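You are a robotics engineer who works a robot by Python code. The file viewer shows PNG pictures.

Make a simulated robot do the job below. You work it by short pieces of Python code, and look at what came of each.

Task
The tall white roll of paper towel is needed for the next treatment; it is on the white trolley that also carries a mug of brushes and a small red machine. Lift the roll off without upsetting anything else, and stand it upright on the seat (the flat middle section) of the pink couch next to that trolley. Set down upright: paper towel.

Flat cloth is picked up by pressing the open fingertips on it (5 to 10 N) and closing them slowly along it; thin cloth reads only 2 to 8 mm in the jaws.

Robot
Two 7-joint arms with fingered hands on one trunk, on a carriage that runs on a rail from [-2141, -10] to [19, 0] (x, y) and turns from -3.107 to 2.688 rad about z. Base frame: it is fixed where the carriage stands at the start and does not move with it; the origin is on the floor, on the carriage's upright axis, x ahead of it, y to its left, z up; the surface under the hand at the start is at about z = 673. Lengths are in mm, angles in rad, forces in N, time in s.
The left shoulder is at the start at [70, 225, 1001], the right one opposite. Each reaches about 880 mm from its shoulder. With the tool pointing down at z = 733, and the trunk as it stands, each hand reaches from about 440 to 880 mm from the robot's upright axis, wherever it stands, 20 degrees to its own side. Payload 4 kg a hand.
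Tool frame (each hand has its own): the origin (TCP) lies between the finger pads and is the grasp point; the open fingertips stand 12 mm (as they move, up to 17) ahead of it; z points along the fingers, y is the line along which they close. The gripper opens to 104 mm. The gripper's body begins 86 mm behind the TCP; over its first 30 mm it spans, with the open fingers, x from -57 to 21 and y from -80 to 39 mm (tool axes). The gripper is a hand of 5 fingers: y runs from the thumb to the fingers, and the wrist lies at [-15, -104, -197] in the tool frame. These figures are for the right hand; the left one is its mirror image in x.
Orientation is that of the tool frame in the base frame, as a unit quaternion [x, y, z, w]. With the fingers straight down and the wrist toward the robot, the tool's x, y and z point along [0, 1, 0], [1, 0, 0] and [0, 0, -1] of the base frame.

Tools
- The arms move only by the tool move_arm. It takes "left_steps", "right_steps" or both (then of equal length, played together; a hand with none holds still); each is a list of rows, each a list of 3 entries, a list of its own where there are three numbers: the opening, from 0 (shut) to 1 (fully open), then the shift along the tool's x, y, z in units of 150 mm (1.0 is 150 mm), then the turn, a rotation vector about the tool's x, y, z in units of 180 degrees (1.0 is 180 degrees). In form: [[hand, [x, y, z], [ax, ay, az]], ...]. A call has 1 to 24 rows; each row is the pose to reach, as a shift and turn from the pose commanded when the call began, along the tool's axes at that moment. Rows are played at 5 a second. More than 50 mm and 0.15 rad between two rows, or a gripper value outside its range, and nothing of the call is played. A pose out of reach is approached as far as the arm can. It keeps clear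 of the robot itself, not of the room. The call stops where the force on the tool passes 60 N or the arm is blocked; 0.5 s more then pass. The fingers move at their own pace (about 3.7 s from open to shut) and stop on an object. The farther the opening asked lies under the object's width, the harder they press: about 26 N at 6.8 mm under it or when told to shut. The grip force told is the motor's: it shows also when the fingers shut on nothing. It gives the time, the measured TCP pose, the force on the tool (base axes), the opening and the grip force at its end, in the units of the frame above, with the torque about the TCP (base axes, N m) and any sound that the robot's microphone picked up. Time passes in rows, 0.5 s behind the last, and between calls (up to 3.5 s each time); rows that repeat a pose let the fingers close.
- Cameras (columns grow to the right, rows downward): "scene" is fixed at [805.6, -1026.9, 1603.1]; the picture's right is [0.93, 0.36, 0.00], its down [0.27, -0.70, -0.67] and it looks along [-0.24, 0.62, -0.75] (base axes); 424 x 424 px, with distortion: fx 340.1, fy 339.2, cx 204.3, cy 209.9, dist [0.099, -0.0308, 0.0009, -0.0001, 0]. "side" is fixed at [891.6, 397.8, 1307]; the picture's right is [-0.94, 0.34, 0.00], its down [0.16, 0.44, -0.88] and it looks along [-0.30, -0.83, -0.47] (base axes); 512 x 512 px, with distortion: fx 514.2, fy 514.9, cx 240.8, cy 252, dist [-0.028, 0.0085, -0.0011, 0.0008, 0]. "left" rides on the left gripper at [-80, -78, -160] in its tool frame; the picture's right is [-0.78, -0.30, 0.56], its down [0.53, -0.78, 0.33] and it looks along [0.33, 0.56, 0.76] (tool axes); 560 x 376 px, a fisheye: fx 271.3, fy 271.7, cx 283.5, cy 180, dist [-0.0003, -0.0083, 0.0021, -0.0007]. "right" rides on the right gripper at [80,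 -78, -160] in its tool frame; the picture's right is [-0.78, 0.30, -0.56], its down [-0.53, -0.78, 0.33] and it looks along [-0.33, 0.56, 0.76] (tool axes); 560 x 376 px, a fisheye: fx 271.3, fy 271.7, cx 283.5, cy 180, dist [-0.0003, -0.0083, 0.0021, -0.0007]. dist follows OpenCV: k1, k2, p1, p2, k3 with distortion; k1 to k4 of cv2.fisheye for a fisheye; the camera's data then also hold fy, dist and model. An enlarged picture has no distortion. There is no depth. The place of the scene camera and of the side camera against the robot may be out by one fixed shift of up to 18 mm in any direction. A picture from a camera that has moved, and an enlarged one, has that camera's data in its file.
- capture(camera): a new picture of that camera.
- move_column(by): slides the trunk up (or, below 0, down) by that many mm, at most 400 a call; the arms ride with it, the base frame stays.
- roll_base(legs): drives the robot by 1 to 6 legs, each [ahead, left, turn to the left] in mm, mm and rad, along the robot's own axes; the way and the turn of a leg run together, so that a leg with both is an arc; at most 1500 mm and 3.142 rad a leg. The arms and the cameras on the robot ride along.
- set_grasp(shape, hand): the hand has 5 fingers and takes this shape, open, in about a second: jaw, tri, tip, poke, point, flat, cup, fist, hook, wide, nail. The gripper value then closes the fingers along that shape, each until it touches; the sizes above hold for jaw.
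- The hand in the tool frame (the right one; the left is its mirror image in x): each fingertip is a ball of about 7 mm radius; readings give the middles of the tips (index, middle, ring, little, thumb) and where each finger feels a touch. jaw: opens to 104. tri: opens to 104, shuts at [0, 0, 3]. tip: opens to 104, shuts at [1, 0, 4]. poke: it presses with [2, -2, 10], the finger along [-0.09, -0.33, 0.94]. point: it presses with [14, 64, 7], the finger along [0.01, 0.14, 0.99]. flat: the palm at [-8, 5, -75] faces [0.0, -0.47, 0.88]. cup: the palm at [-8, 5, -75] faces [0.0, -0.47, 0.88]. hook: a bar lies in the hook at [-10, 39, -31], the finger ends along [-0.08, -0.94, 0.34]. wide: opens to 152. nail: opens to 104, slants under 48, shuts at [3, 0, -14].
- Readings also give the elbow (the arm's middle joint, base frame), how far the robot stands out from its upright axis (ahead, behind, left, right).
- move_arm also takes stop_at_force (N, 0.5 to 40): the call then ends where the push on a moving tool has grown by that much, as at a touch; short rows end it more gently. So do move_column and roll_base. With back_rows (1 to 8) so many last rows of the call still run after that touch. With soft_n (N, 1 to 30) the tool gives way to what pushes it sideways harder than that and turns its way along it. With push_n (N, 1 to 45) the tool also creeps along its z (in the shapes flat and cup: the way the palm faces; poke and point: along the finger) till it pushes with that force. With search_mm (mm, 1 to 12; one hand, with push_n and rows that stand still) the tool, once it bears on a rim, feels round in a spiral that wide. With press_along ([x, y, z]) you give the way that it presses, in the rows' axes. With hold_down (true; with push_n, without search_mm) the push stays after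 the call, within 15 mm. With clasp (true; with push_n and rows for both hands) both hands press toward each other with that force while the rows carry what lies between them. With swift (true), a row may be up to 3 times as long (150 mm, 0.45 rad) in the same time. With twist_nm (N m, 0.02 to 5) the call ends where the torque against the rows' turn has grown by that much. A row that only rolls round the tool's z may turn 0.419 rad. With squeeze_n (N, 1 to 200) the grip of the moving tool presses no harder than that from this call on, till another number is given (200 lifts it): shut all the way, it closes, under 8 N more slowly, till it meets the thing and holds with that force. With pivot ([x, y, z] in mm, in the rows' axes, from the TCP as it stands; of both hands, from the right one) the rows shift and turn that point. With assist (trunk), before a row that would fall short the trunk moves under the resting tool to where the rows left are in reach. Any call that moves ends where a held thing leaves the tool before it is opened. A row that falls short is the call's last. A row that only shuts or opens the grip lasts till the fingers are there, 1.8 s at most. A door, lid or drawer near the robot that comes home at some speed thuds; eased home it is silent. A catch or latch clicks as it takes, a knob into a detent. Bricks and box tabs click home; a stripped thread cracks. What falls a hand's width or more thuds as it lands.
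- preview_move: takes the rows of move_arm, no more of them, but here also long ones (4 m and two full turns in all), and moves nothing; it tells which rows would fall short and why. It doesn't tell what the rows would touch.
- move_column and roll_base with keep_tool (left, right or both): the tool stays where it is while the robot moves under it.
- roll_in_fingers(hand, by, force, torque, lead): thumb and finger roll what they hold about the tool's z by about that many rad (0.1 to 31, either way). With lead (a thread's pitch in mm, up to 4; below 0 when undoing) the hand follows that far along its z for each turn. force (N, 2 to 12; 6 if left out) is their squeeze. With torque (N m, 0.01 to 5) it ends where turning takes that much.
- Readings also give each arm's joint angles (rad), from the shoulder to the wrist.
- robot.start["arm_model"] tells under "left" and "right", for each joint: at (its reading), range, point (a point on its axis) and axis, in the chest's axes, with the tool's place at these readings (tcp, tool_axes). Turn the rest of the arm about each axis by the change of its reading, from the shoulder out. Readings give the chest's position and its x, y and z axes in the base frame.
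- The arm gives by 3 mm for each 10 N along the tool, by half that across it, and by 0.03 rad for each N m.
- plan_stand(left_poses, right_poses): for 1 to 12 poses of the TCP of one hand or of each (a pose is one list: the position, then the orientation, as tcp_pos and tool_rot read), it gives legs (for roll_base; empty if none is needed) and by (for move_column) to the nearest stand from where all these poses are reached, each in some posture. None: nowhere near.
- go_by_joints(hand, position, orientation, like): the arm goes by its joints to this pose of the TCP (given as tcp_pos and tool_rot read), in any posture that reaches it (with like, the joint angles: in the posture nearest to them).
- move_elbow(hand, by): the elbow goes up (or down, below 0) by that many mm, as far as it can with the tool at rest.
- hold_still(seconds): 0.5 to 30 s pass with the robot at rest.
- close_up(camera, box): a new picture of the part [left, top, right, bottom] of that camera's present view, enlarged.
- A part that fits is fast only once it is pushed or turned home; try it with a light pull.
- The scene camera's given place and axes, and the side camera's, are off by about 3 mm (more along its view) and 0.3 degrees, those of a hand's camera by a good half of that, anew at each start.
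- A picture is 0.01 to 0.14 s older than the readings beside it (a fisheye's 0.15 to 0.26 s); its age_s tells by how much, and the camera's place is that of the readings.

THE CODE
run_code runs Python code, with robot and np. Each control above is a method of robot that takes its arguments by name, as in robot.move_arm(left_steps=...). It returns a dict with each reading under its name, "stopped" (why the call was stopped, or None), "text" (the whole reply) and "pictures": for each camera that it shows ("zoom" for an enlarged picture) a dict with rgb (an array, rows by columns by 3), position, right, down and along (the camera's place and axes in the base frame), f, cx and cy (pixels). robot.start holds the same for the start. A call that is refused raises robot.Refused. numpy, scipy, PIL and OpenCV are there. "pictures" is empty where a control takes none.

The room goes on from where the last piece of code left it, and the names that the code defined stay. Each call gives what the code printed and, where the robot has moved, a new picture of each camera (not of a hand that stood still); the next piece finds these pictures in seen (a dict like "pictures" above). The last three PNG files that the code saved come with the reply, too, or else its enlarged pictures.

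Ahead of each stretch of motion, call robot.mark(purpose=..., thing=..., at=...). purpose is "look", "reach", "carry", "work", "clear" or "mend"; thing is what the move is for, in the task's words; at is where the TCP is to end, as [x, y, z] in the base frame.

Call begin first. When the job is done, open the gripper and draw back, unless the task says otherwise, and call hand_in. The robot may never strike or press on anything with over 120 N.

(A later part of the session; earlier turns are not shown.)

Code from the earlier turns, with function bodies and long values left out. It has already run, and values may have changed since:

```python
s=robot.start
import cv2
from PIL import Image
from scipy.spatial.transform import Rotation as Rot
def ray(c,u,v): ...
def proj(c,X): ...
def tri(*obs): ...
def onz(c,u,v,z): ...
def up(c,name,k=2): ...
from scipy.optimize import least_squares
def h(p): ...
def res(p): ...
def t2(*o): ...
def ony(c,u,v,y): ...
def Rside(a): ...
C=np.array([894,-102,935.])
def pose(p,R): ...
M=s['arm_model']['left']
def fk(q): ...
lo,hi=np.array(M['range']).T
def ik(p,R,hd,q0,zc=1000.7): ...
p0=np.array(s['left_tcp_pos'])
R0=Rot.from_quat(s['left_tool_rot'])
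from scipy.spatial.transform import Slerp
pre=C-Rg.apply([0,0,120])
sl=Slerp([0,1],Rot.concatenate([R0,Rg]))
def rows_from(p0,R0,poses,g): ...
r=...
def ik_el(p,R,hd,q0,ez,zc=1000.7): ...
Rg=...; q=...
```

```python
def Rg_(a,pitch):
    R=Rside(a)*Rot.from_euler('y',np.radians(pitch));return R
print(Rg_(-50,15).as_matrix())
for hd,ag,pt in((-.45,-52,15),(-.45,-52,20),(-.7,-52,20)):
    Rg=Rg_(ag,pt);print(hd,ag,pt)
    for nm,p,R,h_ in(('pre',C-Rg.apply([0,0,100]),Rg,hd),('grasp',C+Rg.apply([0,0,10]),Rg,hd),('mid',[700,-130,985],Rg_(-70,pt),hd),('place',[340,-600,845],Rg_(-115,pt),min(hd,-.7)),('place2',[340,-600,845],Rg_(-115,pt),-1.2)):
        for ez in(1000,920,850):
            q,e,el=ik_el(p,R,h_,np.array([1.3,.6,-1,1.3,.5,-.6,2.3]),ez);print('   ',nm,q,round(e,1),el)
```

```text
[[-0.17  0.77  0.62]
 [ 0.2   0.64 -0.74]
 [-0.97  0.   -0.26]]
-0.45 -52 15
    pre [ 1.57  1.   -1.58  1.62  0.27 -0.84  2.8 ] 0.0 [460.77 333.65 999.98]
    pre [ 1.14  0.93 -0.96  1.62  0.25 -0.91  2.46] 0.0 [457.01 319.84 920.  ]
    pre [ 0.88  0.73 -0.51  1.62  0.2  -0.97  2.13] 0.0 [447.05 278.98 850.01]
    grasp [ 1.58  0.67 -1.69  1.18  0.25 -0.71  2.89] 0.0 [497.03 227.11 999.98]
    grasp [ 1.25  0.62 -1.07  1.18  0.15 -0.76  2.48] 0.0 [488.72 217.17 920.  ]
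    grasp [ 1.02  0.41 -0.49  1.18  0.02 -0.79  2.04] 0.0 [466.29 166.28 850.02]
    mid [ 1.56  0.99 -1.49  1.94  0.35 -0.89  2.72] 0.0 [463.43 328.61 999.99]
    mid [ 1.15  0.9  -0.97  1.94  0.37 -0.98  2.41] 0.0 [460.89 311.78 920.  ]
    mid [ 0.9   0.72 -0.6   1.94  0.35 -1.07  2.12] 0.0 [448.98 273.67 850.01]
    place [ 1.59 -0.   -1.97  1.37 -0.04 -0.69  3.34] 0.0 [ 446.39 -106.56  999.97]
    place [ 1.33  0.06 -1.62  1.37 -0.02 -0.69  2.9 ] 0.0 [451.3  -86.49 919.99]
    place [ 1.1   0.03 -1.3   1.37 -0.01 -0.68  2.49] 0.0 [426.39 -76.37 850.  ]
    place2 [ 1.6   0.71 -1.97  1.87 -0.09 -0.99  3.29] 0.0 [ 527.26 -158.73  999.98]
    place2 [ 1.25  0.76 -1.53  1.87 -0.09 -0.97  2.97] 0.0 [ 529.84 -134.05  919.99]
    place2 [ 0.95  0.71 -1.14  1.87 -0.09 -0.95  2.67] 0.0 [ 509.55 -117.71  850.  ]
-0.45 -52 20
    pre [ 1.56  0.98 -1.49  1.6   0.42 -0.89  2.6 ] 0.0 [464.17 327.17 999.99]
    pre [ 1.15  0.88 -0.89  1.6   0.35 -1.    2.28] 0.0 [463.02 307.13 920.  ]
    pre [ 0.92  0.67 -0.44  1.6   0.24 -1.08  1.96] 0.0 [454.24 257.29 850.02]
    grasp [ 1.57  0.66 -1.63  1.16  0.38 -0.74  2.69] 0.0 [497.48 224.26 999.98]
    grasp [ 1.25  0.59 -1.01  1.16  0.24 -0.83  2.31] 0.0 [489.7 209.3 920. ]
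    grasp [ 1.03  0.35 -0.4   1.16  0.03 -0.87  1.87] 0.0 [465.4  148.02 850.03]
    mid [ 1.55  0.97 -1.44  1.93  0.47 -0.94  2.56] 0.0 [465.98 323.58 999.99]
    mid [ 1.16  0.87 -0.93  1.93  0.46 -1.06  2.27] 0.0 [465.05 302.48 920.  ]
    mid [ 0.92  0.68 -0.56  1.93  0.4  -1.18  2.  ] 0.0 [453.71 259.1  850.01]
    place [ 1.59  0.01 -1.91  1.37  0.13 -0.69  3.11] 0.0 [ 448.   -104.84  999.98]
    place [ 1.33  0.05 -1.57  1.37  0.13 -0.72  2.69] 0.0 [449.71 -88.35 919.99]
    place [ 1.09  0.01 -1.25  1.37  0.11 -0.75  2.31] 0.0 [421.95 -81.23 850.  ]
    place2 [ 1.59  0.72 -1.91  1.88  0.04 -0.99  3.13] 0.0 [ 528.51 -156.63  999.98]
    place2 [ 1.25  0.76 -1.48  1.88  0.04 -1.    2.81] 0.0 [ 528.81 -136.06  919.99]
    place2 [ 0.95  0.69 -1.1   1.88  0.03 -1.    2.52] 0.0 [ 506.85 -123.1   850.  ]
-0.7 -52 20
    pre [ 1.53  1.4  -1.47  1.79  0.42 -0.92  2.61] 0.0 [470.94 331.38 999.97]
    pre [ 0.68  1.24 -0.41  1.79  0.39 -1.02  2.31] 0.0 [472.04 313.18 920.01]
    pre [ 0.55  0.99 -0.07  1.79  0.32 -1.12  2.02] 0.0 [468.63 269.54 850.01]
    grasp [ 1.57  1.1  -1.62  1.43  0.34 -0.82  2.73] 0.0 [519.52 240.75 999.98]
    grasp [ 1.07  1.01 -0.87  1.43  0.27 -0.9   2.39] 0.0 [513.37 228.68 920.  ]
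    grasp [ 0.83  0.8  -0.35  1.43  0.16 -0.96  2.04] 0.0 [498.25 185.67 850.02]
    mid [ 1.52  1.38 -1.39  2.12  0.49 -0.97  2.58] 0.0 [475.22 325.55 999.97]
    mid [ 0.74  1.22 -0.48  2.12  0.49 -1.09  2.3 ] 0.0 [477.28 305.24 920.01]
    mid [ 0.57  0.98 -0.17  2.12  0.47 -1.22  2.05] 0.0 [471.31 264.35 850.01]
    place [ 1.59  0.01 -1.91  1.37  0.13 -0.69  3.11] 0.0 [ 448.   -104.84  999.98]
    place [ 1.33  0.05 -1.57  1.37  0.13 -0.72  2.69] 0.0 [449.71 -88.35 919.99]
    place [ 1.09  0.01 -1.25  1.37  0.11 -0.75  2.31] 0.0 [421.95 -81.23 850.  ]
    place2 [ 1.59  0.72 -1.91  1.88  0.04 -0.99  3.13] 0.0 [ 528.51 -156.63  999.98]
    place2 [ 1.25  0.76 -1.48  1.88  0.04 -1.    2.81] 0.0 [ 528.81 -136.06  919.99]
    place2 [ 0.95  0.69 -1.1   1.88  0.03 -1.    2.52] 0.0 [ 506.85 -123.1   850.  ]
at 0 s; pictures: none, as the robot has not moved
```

```python
C=np.array([894,-102,930.]);Rg=Rg_(-52,17)
robot.mark(purpose='reach',thing='paper towel roll',at=C.tolist())
r=robot.roll_base(legs=[[0,0,-0.45]],keep_tool='left');print(r['stopped'],r['robot x, y, heading'])
r=robot.set_grasp(shape='wide',hand='left');print(r['text'])
def cur(r): return np.array(r['left_tcp_pos']),Rot.from_quat(r['left_tool_rot'])
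p0,R0=cur(r)
ah=np.array([np.cos(np.radians(-52)),np.sin(np.radians(-52)),0])
pre=C-ah*85+[0,0,12]
def bez(cp,t):
    cp=[np.array(c,float) for c in cp]
    while len(cp)>1: cp=[a+(b-a)*t for a,b in zip(cp,cp[1:])]
    return cp[0]
def ease(n,k=2):
    w=np.array([min(1,(i+1)/(k+1),(n-i)/(k+1)) for i in range(n)]);return np.cumsum(w)/w.sum()
sl=Slerp([0,1],Rot.concatenate([R0,Rg]))
path=[(bez([p0,pre-ah*90+[0,0,40],pre],t),sl(min(1,t))) for t in ease(15)]
rows=rows_from(p0,R0,path,1)
q=np.array(r['left_joint angles'])
for p,R in path:
    q,e,el=ik(p,R,-.45,q);print(p,p+R.apply([0,94,-10]),p+R.apply([50,94,-30]),q,round(e,1))
print(robot.preview_move(left_steps=rows)['text'])
```

```text
None [-2.5, 2.0, -0.453]
t: 5.2
left_tcp_pos: [581.1, -24.7, 1175.0]
left_tool_rot: [0.71, 0.704, 0.001, 0.001]
left_contact_force: [0.4, 0.4, 0.1]
left_torque: [-0.01, 0.0, 0.0]
left_gripper_width: 149.5
left_finger_force: 0.1
left_shape: wide
left_fingertips: [[-5.5, 81.7, -13.4], [11.0, 80.8, -10.9], [27.6, 79.6, -15.3], [44.7, 76.2, -34.7], [-0.6, -83.6, -14.1]]
left_joint angles: [2.236, 0.646, -1.363, 1.457, 1.398, -2.007, 1.117]
left_elbow: [444.1, 243.1, 1178.0]
right_tcp_pos: [125.4, -575.4, 1037.1]
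right_tool_rot: [0.848, 0.53, 0.0, 0.0]
right_contact_force: [-0.3, 0.5, 0.3]
right_torque: [0.02, -0.04, 0.0]
right_gripper_width: 103.7
right_finger_force: 0.2
right_shape: jaw
right_fingertips: [[5.3, 58.3, 3.1], [-10.9, 59.2, 3.2], [-28.0, 58.8, 0.1], [-43.3, 56.8, -18.6], [0.2, -58.6, 2.9]]
right_joint angles: [0.15, 1.454, 0.803, 1.993, 1.6, -1.89, 0.354]
right_elbow: [-167.1, -544.8, 976.3]
trunk travel left (down, up): [-495.0, 445.0]
robot x, y, heading: [-2.5, 2.0, -0.453]
stands out: [621.0, 2174.0, 489.0, 1158.0]
chest position: [0.8, 0.4, 1001.0]
chest axes: [[0.8988, -0.4384, 0.0], [0.4384, 0.8988, 0.0], [0.0, 0.0, 1.0]]
[ 591.52  -21.68 1165.2 ] [ 685.38  -20.75 1176.46] [ 684.8    29.85 1194.88] [ 2.21  0.67 -1.36  1.48  1.38 -1.97  1.14] 0.0
[ 611.78  -16.15 1146.21] [ 705.29  -11.7  1159.3 ] [ 702.85   39.92 1174.46] [ 2.16  0.74 -1.36  1.53  1.35 -1.9   1.19] 0.0
[ 640.68   -9.17 1119.24] [ 733.42    0.76 1134.61] [ 728.27   53.4  1144.73] [ 2.09  0.82 -1.36  1.59  1.3  -1.78  1.25] 0.0
[ 667.81   -3.73 1094.07] [ 759.47   11.81 1111.18] [ 751.74   64.88 1116.1 ] [ 2.02  0.89 -1.37  1.63  1.25 -1.67  1.32] 0.0
[ 693.17    0.14 1070.72] [ 783.46   21.39 1088.99] [ 773.3    74.27 1088.61] [ 1.95  0.95 -1.37  1.66  1.19 -1.55  1.4 ] 0.0
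[ 716.76    2.46 1049.17] [ 805.38   29.42 1068.02] [ 793.     81.52 1062.32] [ 1.88  1.   -1.37  1.68  1.13 -1.43  1.48] 0.0
[ 738.58    3.22 1029.44] [ 825.28   35.85 1048.26] [ 810.89   86.57 1037.28] [ 1.82  1.03 -1.38  1.69  1.06 -1.31  1.58] 0.0
[ 758.62    2.43 1011.51] [ 843.16   40.6  1029.73] [ 827.     89.36 1013.56] [ 1.75  1.06 -1.38  1.69  0.98 -1.2   1.69] 0.0
[776.89   0.08 995.4 ] [ 859.07   43.6  1012.41] [841.39  89.85 991.22] [ 1.68  1.07 -1.39  1.69  0.9  -1.1   1.82] 0.0
[793.39  -3.83 981.1 ] [873.01  44.8  996.34] [854.11  88.01 970.33] [ 1.61  1.07 -1.38  1.67  0.79 -1.01  1.96] 0.0
[808.12  -9.29 968.61] [885.03  44.14 981.52] [865.19  83.81 950.98] [ 1.55  1.05 -1.37  1.66  0.67 -0.94  2.12] 0.0
[821.08 -16.31 957.93] [895.15  41.55 967.99] [874.69  77.24 933.24] [ 1.48  1.03 -1.35  1.63  0.54 -0.9   2.29] 0.0
[832.26 -24.89 949.06] [903.42  36.98 955.78] [882.64  68.3  917.21] [ 1.41  0.99 -1.32  1.61  0.4  -0.87  2.46] 0.0
[838.73 -31.47 944.15] [907.91  32.81 948.39] [887.1   61.02 907.5 ] [ 1.36  0.96 -1.3   1.58  0.31 -0.87  2.57] 0.0
[841.67 -35.02 942.  ] [909.85  30.39 944.92] [889.08  56.98 902.96] [ 1.34  0.95 -1.29  1.57  0.26 -0.87  2.62] 0.0
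every row is in reach
left fingertips at the last pose, as now bent (base frame): [[900.0, 24.0, 951.0], [897.0, 26.0, 935.0], [892.0, 33.0, 919.0], [873.0, 49.0, 909.0], [767.0, -76.0, 946.0]]
at 5 s; pictures: scene, right, left, side
```

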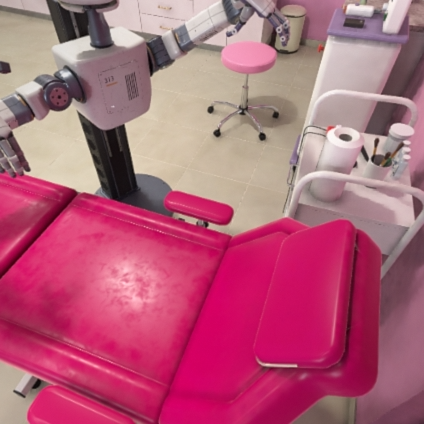

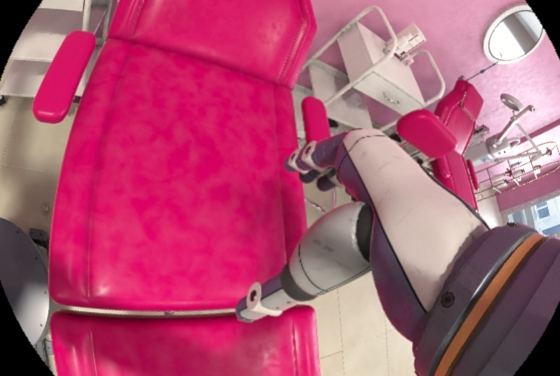

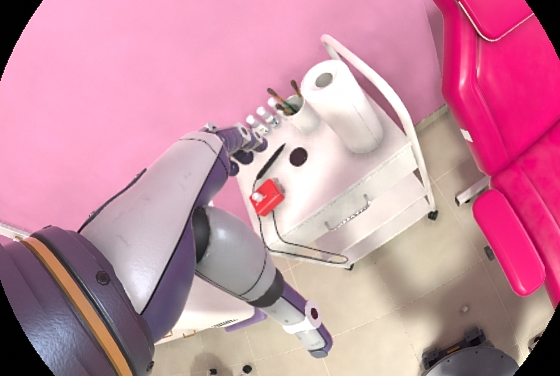

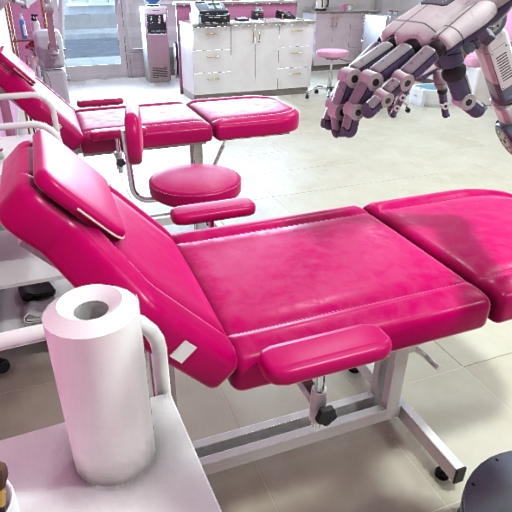

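```python
robot.mark(purpose='reach',thing='paper towel roll',at=pre.tolist())
r=robot.move_arm(left_steps=rows)
def show(r):
    print('stopped',r['stopped'])
    for k in r:
        if k.startswith('left') or k in('t','chest position','robot x, y, heading') or 'sound' in k: print(k,r[k])
show(r)
def overlay(c,name,cx,cy,z0,z1,rad=52,k=2):
    im=cv2.resize(np.ascontiguousarray(c['rgb']),None,fx=k,fy=k,interpolation=cv2.INTER_CUBIC)
    a=np.linspace(0,2*np.pi,48)
    for z in(z0,z1):
        for u,v in proj(c,np.stack([cx+rad*np.cos(a),cy+rad*np.sin(a),z+0*a],1)):
            cv2.circle(im,(int(round((u+.5)*k-.5)),int(round((v+.5)*k-.5))),1,(0,200,0),-1)
    Image.fromarray(im).save(name)
L=robot.capture(camera='left')['pictures']['left']
overlay(L,'a.png',894,-102,766,988)
```

```text
stopped None
t 8.7
left_tcp_pos [841.9, -35.2, 940.9]
left_tool_rot [0.352, 0.723, -0.26, 0.534]
left_contact_force [0.7, 0.0, -0.3]
left_torque [0.01, -0.03, 0.0]
left_gripper_width 152.0
left_finger_force 0.0
left_shape wide
left_fingertips [[-6.4, 81.9, -15.1], [11.1, 83.0, -13.5], [27.4, 84.5, -16.1], [46.0, 78.3, -38.2], [-0.7, -83.9, -15.8]]
left_joint angles [1.377, 0.958, -1.339, 1.576, 0.269, -0.867, 2.649]
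left_elbow [469.8, 318.9, 964.5]
left joints allow a turn about the tool's z of [1.047, -1.745]
robot x, y, heading [-2.5, 2.0, -0.453]
chest position [0.8, 0.4, 1000.7]
at 9 s; pictures: scene, left, side, a.png
```

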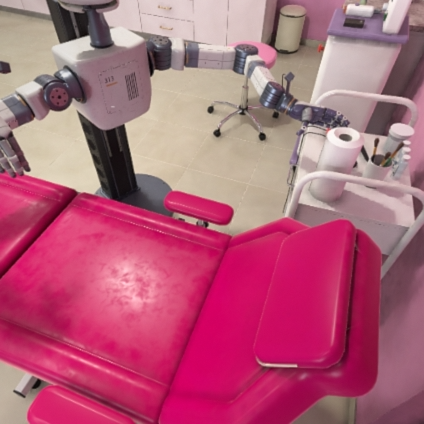

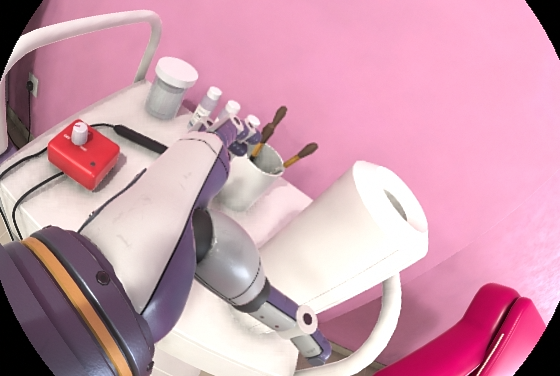

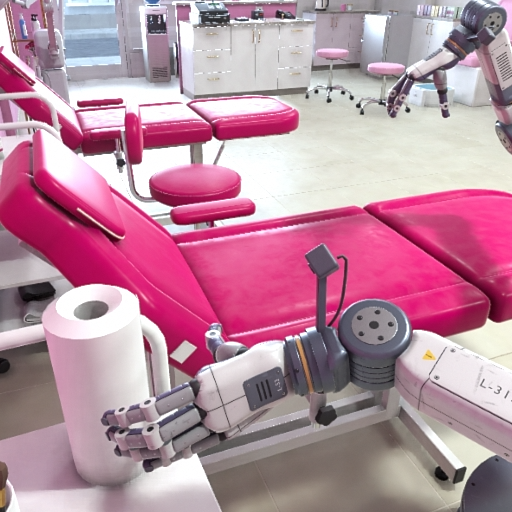

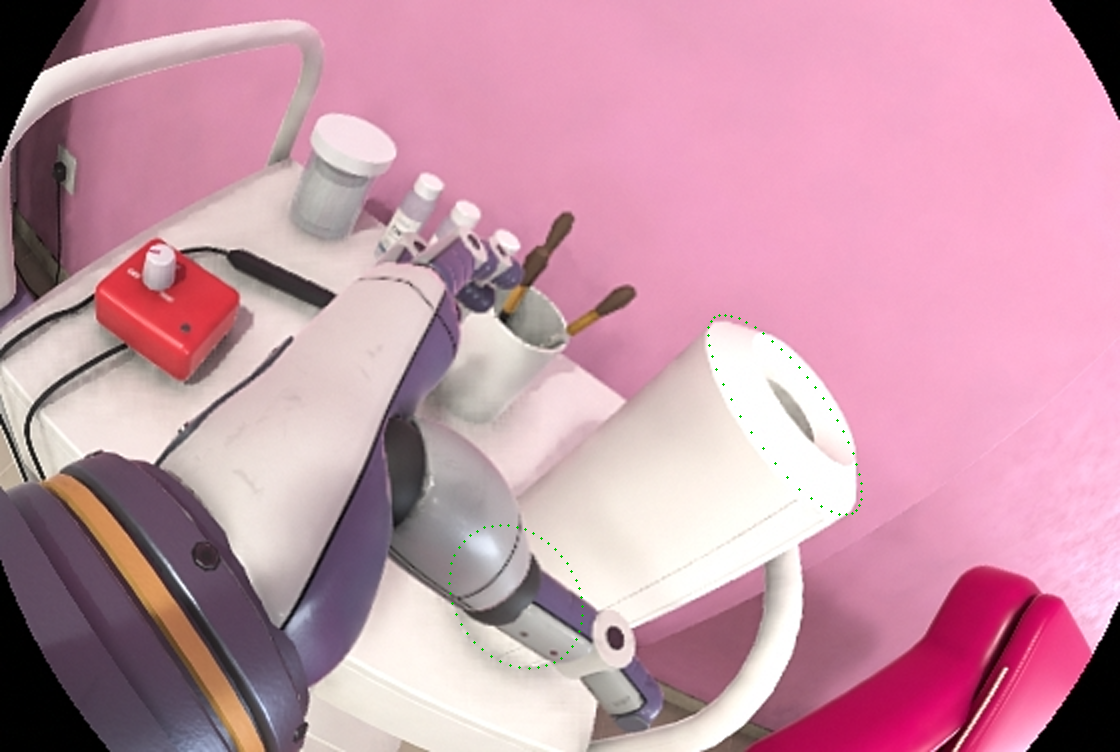

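```python
p0,R0=cur(r)
for u,v in[(420,420),(470,445),(505,485),(525,535),(560,580),(600,610),(655,690),(445,370),(458,320),(520,275)]:
    o,d=ray(L,u/2,v/2);o=R0.inv().apply(o-p0);d=R0.inv().apply(d)
    print((u,v),[(o+d*(x-o[0])/d[0]).round(0) for x in(-20,-10,0)])
# refine roll with both hand-camera views
zl=robot.close_up(camera='left',box=[250,140,450,340])['pictures']['zoom']
overlay(zl,'a.png',894,-102,766,986)
```

```text
(420, 420) [array([-20., -24., -97.]), array([-10., -15., -87.]), array([  0.,  -6., -76.])]
(470, 445) [array([-20., -26., -85.]), array([-10., -17., -72.]), array([  0.,  -9., -59.])]
(505, 485) [array([-20., -34., -76.]), array([-10., -26., -62.]), array([  0., -19., -48.])]
(525, 535) [array([-20., -44., -75.]), array([-10., -39., -60.]), array([  0., -33., -46.])]
(560, 580) [array([-20., -54., -67.]), array([-10., -50., -52.]), array([  0., -46., -36.])]
(600, 610) [array([-20., -61., -56.]), array([-10., -58., -38.]), array([  0., -56., -21.])]
(655, 690) [array([-20., -82., -44.]), array([-10., -83., -25.]), array([  0., -84.,  -5.])]
(445, 370) [array([-20.,  -8., -87.]), array([-10.,   3., -75.]), array([  0.,  15., -63.])]
(458, 320) [array([-20.,  11., -78.]), array([-10.,  26., -65.]), array([  0.,  41., -51.])]
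(520, 275) [array([-20.,  54., -37.]), array([-10.,  76., -16.]), array([ 0., 98.,  5.])]
at 9 s; pictures: a.png
```

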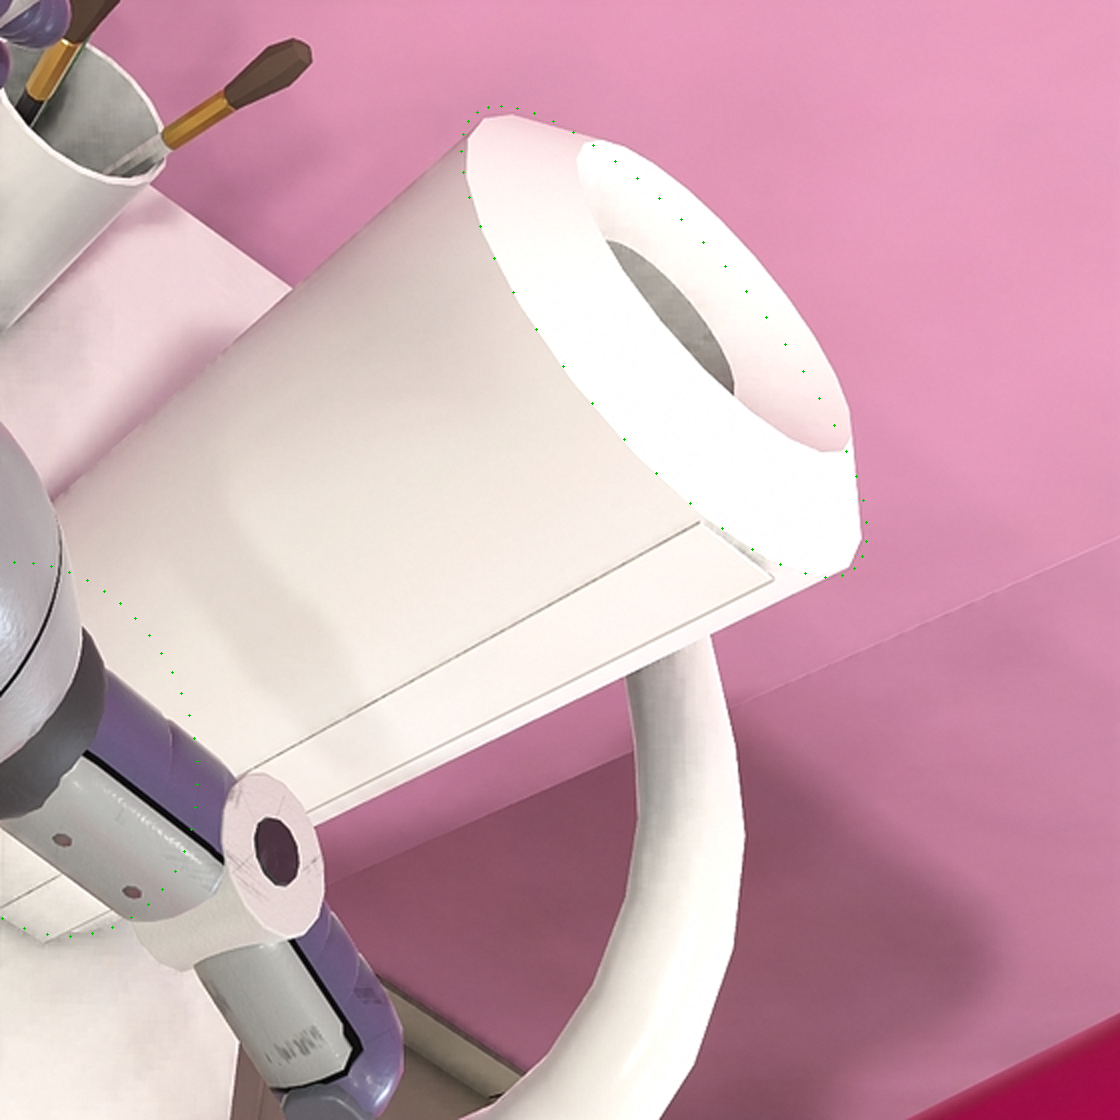

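```python
G=np.array([893.5,-102.5,930])+ah*3
robot.mark(purpose='reach',thing='paper towel roll',at=G.tolist())
pc,Rc=pre.copy(),Rg
path=[(pc+(G-pc)*t,Rg) for t in(.2,.5,.78,.94,1,1,1)]
r=robot.move_arm(left_steps=rows_from(pc,Rc,path,[1,1,1,1,.95,0,0]),squeeze_n=15)
pc=G.copy()
print(r['text'])
```

```text
t: 13.0
left_tcp_pos: [895.1, -104.4, 928.9]
left_tool_rot: [0.353, 0.723, -0.259, 0.535]
left_contact_force: [0.0, -0.1, 0.4]
left_mean force: [0.2, 0.12, 0.0]
left_torque: [0.02, -0.05, 0.02]
left_gripper_width: 110.7
left_finger_force: 15.2
left_shape: wide
left_fingertips: [[-5.9, 48.5, 5.9], [10.9, 46.9, 3.8], [27.8, 47.9, -0.1], [41.4, 46.4, -14.3], [0.3, -60.6, 0.0]]
left_touch: [[-6.8, 39.8, -8.2], [11.1, 40.5, 3.8], -, -, [0.6, -53.9, -10.4]]
left_joint angles: [1.414, 0.689, -1.37, 1.21, 0.25, -0.771, 2.628]
left_elbow: [495.2, 232.6, 959.5]
right_tcp_pos: [125.4, -575.4, 1037.1]
right_tool_rot: [0.848, 0.53, 0.0, 0.0]
right_contact_force: [-0.3, 0.1, 0.8]
right_mean force: [0.25, 0.04, 0.14]
right_torque: [0.0, -0.01, 0.01]
right_gripper_width: 103.7
right_finger_force: 0.1
right_shape: jaw
right_fingertips: [[5.3, 58.3, 3.1], [-10.9, 59.2, 3.2], [-28.0, 58.8, 0.1], [-43.3, 56.8, -18.6], [0.2, -58.6, 2.9]]
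right_joint angles: [0.15, 1.456, 0.803, 1.991, 1.602, -1.888, 0.354]
right_elbow: [-167.1, -544.8, 976.3]
left joints allow a turn about the tool's z of: [0.873, -1.571]
trunk travel left (down, up): [-495.0, 445.0]
robot x, y, heading: [-2.5, 2.0, -0.453]
stands out: [889.0, 2174.0, 498.0, 1158.0]
chest position: [-0.4, -0.0, 998.8]
chest axes: [[0.8988, -0.4384, 0.0], [0.4384, 0.8988, 0.0], [0.0, 0.0, 1.0]]
at 13 s; pictures: scene, left, side
```

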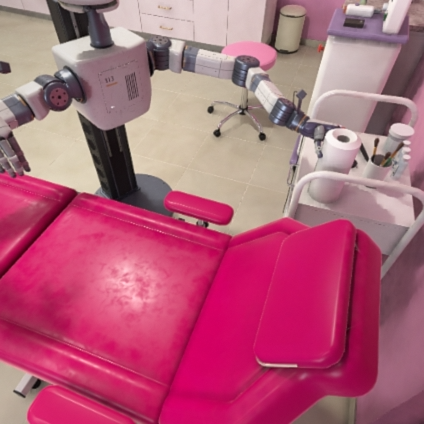

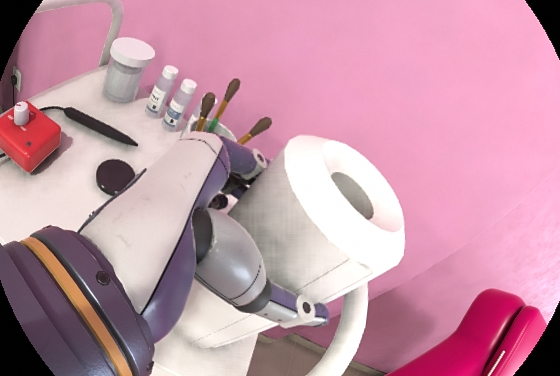

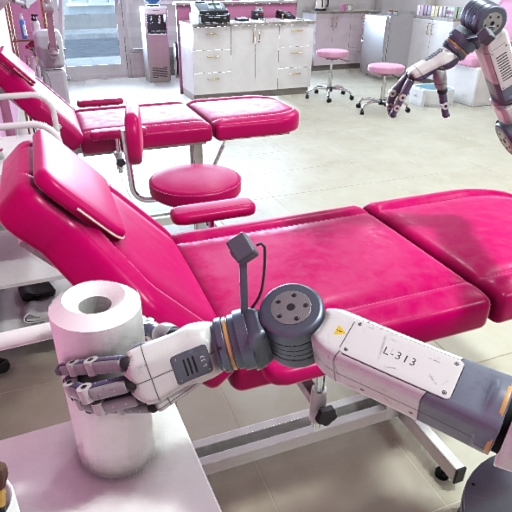

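```python
p0,R0=cur(r)
Y1=robot.close_up(camera='scene',box=[270,80,424,234])['pictures']['zoom']
Y2=robot.close_up(camera='side',box=[0,262,250,512])['pictures']['zoom']
Y3=robot.close_up(camera='left',box=[180,116,440,376])['pictures']['zoom']
for c,n in((Y1,'a.png'),(Y2,'b.png'),(Y3,'c.png')): overlay(c,n,893.5,-102.5,766,986,rad=51.5)
```

```text
at 13 s; pictures: a.png, b.png, c.png
```

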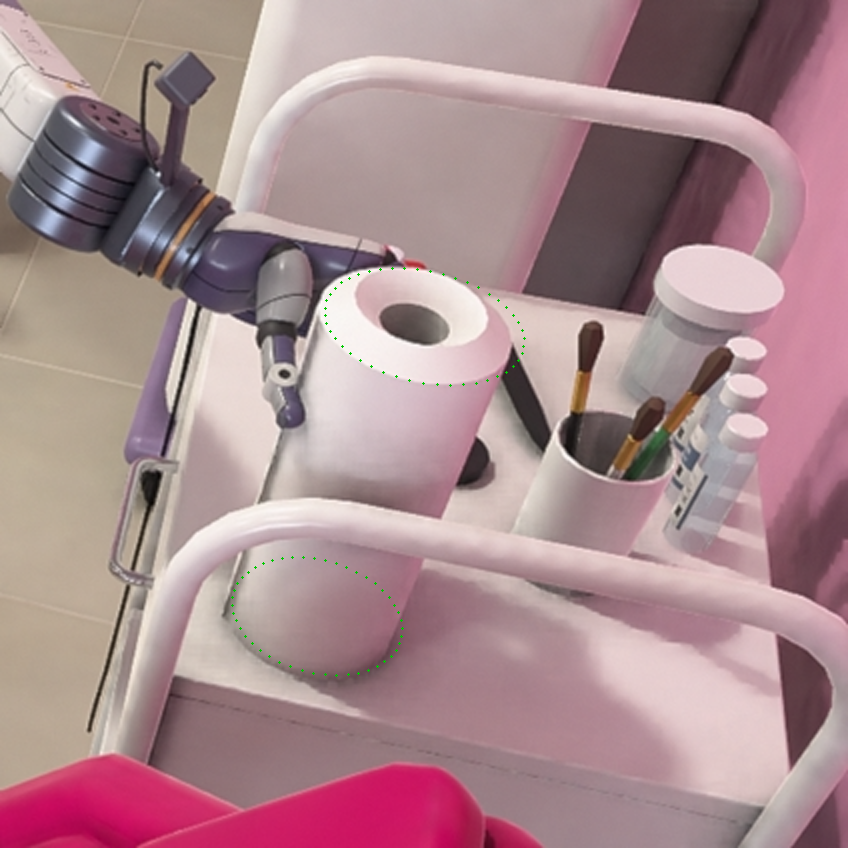

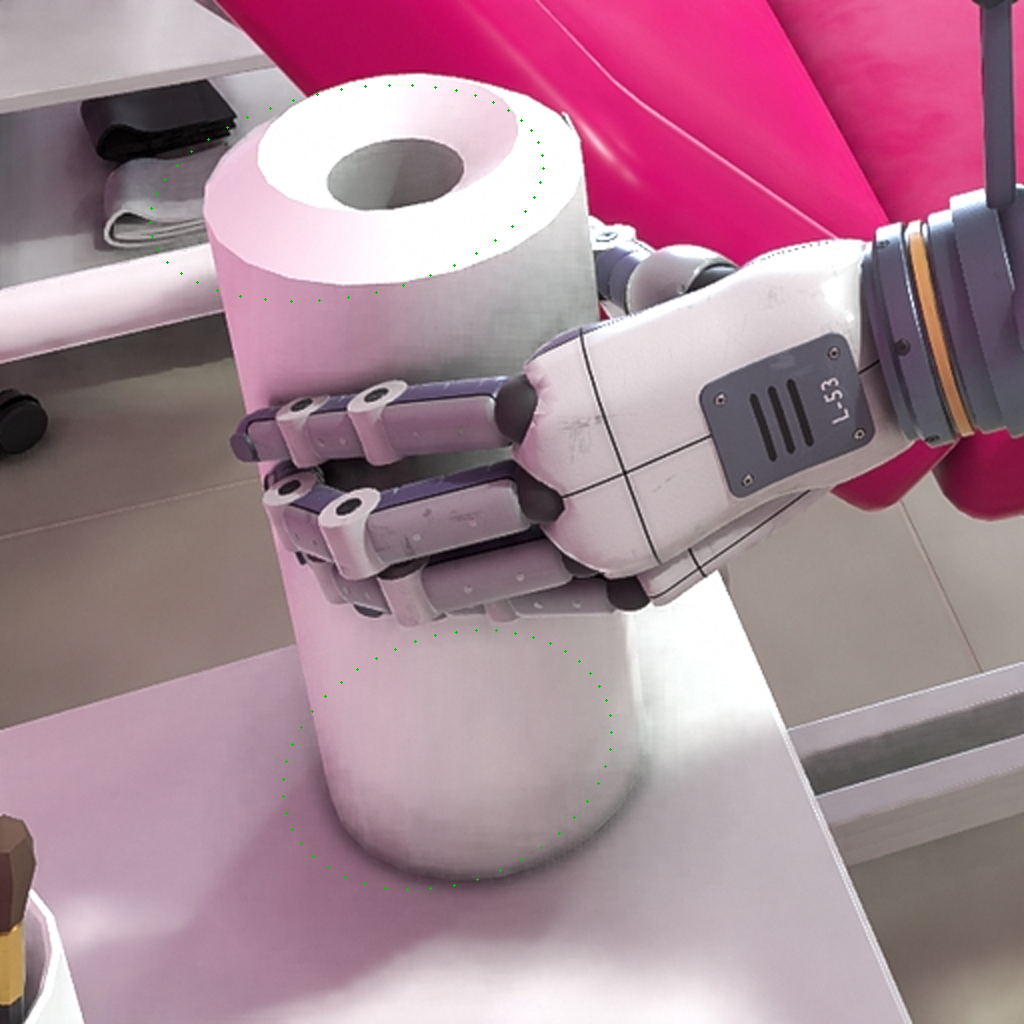

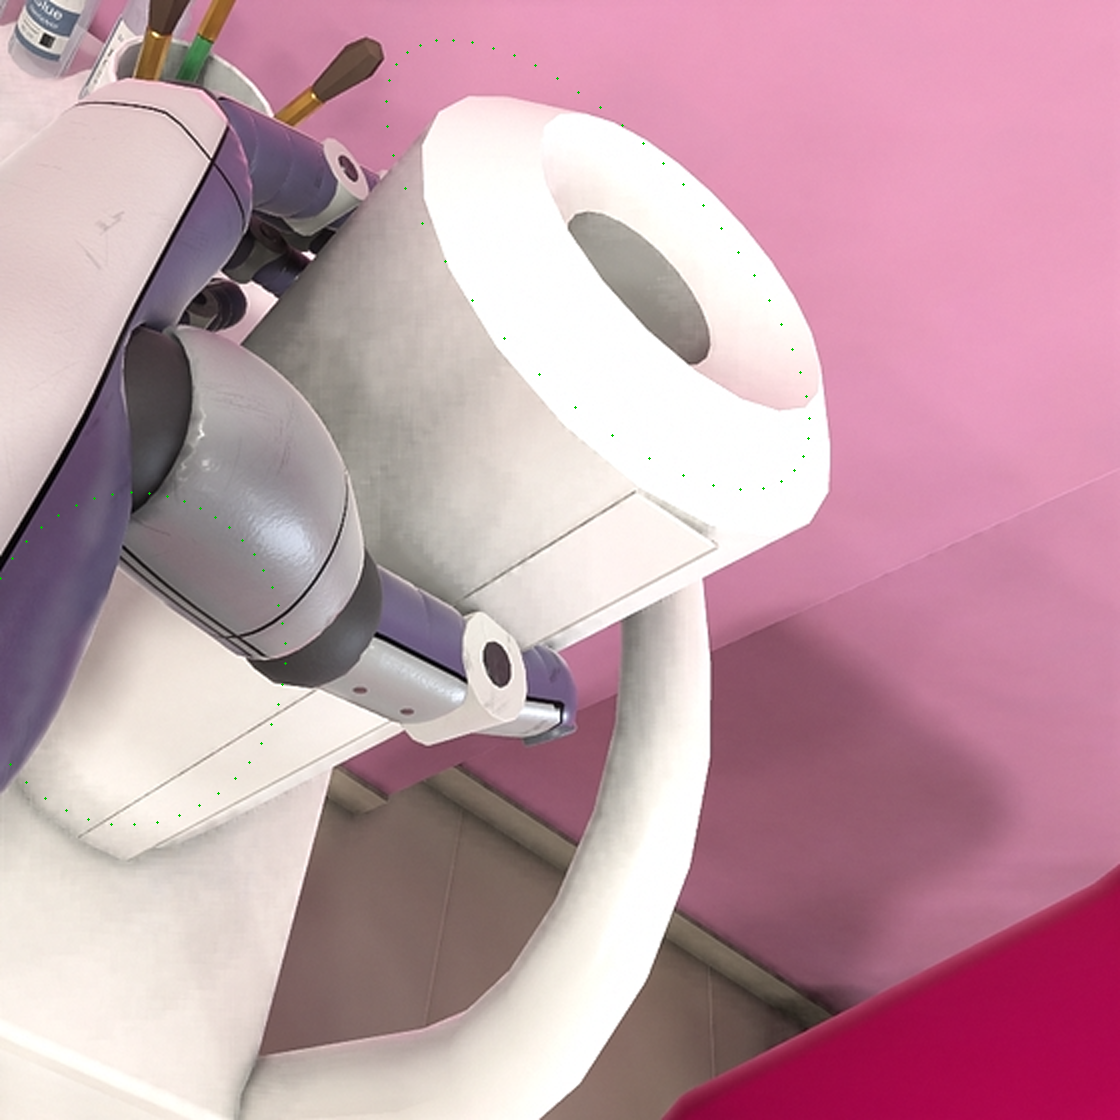

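```python
Yg=Y3;pg,Rg_meas=cur(r)
up1=G+np.array([-18,14,50])
robot.mark(purpose='carry',thing='paper towel roll',at=up1.tolist())
path=[(bez([G,G+[0,2,35],up1],t),Rg) for t in(.1,.3,.55,.8,1)]
r=robot.move_arm(left_steps=rows_from(pc,Rc,path,0));pc=up1.copy()
show(r)
Y3=robot.close_up(camera='left',box=[180,116,440,376])['pictures']['zoom']
Image.fromarray(np.hstack([Yg['rgb'],Y3['rgb']])).save('a.png')
```

```text
stopped None
t 14.4
left_tcp_pos [878.7, -90.6, 979.6]
left_tool_rot [0.352, 0.724, -0.259, 0.534]
left_contact_force [0.7, -0.2, -1.9]
left_torque [0.08, -0.03, -0.02]
left_gripper_width 79.3
left_finger_force 15.1
left_shape wide
left_fingertips [[-6.6, 42.1, 4.8], [10.6, 43.8, 2.8], [26.7, 41.8, 0.1], [41.9, 39.5, -12.1], [-0.5, -57.2, 1.2]]
left_touch [[-6.7, 36.5, 3.5], [10.6, 38.2, 3.7], [26.5, 37.9, 1.7], None, [-0.1, -51.8, -1.2]]
left_joint angles [1.492, 0.759, -1.363, 1.328, 0.354, -0.855, 2.552]
left_elbow [493.0, 254.7, 983.3]
left joints allow a turn about the tool's z of [1.047, -1.92]
robot x, y, heading [-2.5, 2.0, -0.453]
chest position [-0.2, 0.1, 998.3]
at 14 s; pictures: scene, left, side, a.png
```

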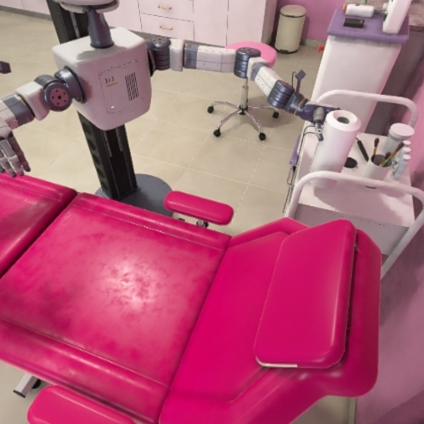

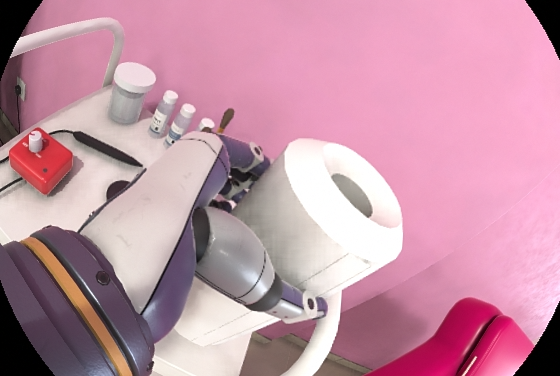

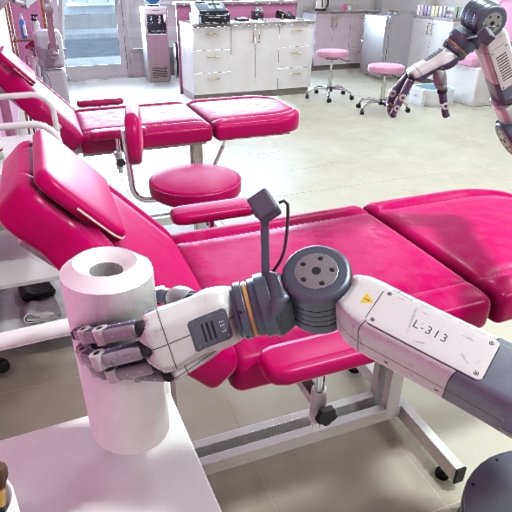

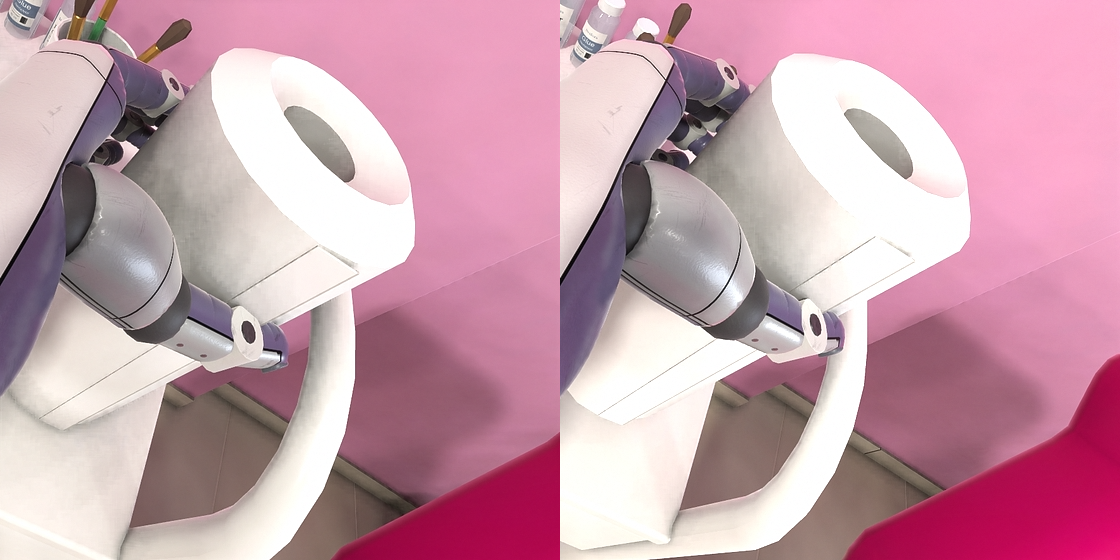

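```python
up(Y3,'a.png')
Y1=robot.close_up(camera='scene',box=[290,85,390,185])['pictures']['zoom'];up(Y1,'b.png')
Y2=robot.close_up(camera='side',box=[20,225,260,465])['pictures']['zoom'];up(Y2,'c.png')
```

```text
at 14 s; pictures: a.png, b.png, c.png
```

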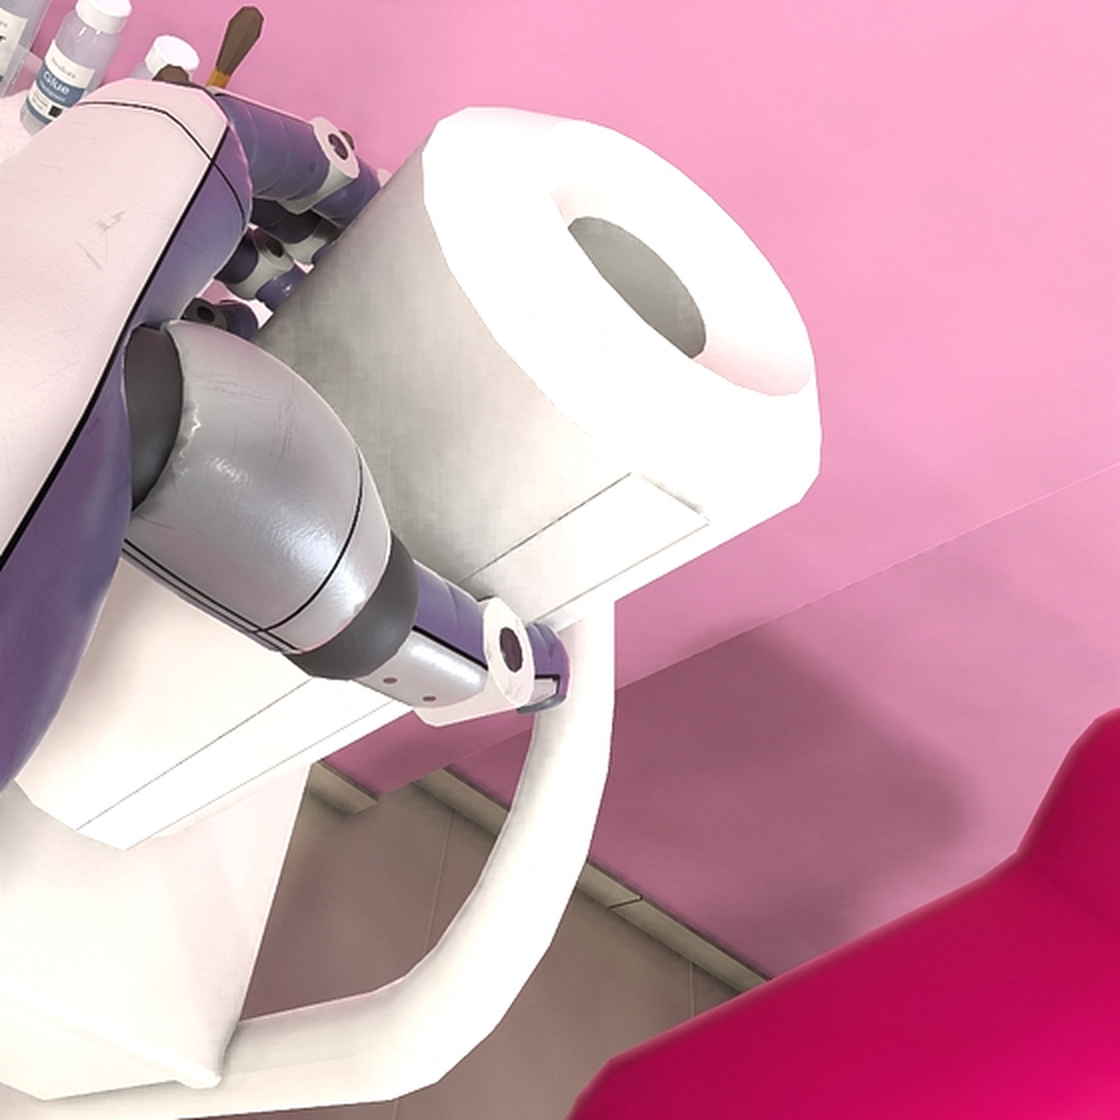

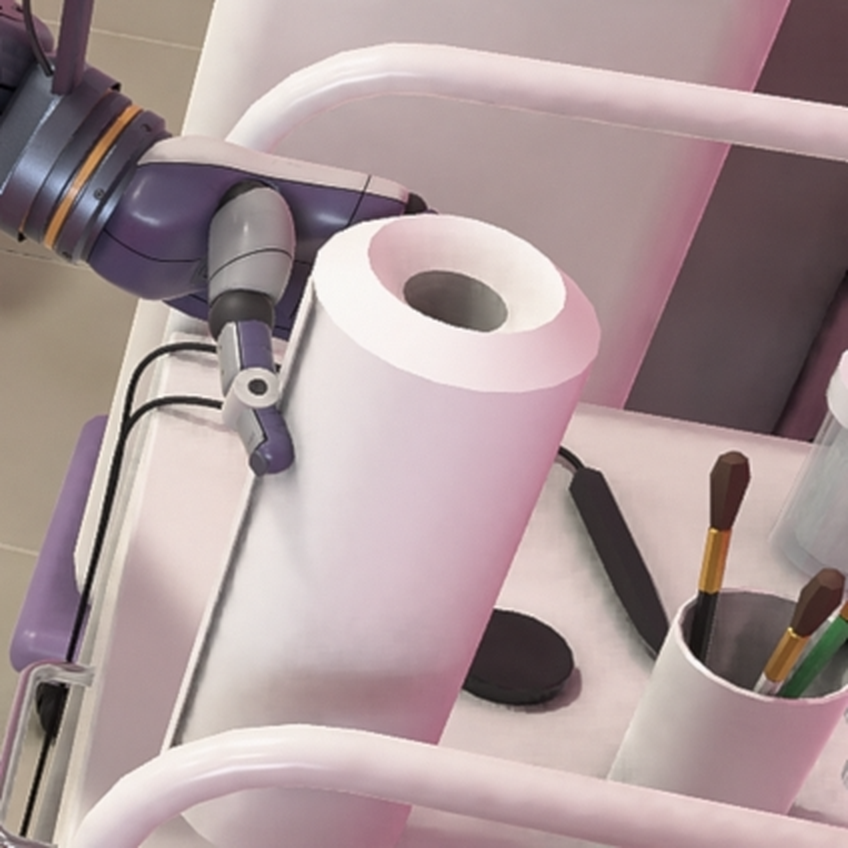

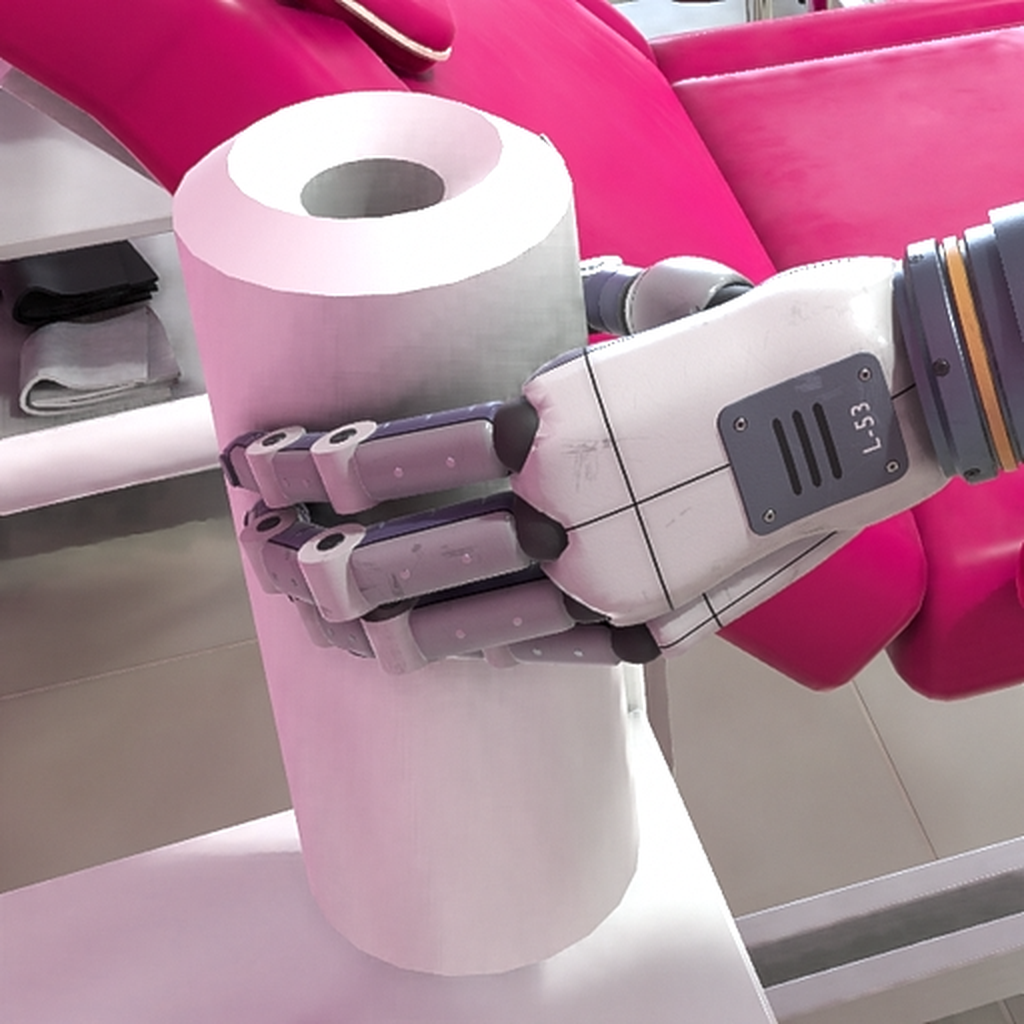

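```python
def fitroll(obs,x0,rad=51.3,rh=18.6):
    # obs: (cam, shift, outer, hole, sil)
    def res(p):
        T=p[:3];ax=np.array([p[3],p[4],1.]);ax/=np.linalg.norm(ax);out=[]
        for c,sh,ou,ho,si in obs:
            for pts,rr in((ou,rad),(ho,rh)):
                for u,v in h(pts):
                    o,d=ray(c,u,v);o=o+sh;X=o+d*((T-o)@ax)/(d@ax);out.append(np.linalg.norm(X-T)-rr)
            for u,v in h(si):
                o,d=ray(c,u,v);o=o+sh;n=np.cross(d,ax);n/=np.linalg.norm(n);out.append(abs(n@(T-o))-rad)
        return np.array(out)
    f=least_squares(res,np.r_[x0,0,0]);ax=np.array([f.x[3],f.x[4],1.]);return f.x[:3],ax/np.linalg.norm(ax),np.abs(f.fun).max()
p1,R1=cur(r)
oL=(Y3,np.zeros(3),[(422,155),(425,202),(445,256),(480,318),(530,378),(590,433),(803,501),(820,470),(438,121)],[(569,229),(585,217),(630,228),(680,275),(706,325),(695,356)],[(400,182),(330,265),(260,342),(760,525),(600,598),(400,716),(320,760)])
oS=(Y2,np.array([7.5,-7.7,1.]),[(174,210),(190,250),(235,279),(330,296),(420,289),(500,263),(555,226),(573,185)],[(301,195),(372,158),(444,184)],[(190,320),(208,400),(255,620),(295,810),(586,330)])
oC=(Y1,np.array([0,-5,-1.]),[(314,280),(330,322),(380,361),(445,386),(510,392),(570,378),(598,340)],[(404,292),(445,270),(507,312)],[(570,410),(500,590),(445,730)])
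for obs in([oL],[oL,oS,oC]):
    T,ax,e=fitroll(obs,[878,-100,1036]);print(T,ax,e)
    c0=T+ax*((p1-T)@ax);print(' centre in tool',R1.inv().apply(c0-p1),'top above',(T-p1)@ax)
for t in r['left_touch']:
    if t is None: continue
    X=p1+R1.apply(t);v=X-T;v-=ax*(v@ax);print(np.linalg.norm(v).round(1),'behind',(-v@ah).round(1),np.degrees(np.arcsin(-v@ah/np.linalg.norm(v))).round(1))
oG=(Yg,np.zeros(3),[(422,148),(424,198),(443,257),(480,321),(532,386),(595,448),(811,522),(829,488),(437,112)],[(568,225),(585,212),(632,224),(685,275),(710,330),(698,364)],[(395,180),(320,262),(250,338),(760,550),(600,625),(380,728),(330,765)])
T0,ax0,e=fitroll([oG],[890,-110,986]);print(T0,ax0,e,Rg_meas.inv().apply(T0+ax0*((pg-T0)@ax0)-pg))
```

```text
[ 886.55 -104.07 1028.14] [-0.03  0.03  1.  ] 2.1608212439358496
 centre in tool [-5.88 -1.9  16.49] top above 47.84985916824392
[ 871.65  -97.24 1036.54] [ 0.02 -0.02  1.  ] 7.726112701556183
 centre in tool [ 0.11 -9.84 -0.56] top above 56.910470013038456
46.7 behind -5.6 -6.9
48.1 behind -1.1 -1.3
48.1 behind 5.1 6.1
42.0 behind 0.4 0.6
[ 895.71 -114.71  980.91] [-0.03  0.02  1.  ] 1.7815275198189795 [-3.19 -5.15  9.54]
at 14 s; pictures: none, as the robot has not moved
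```

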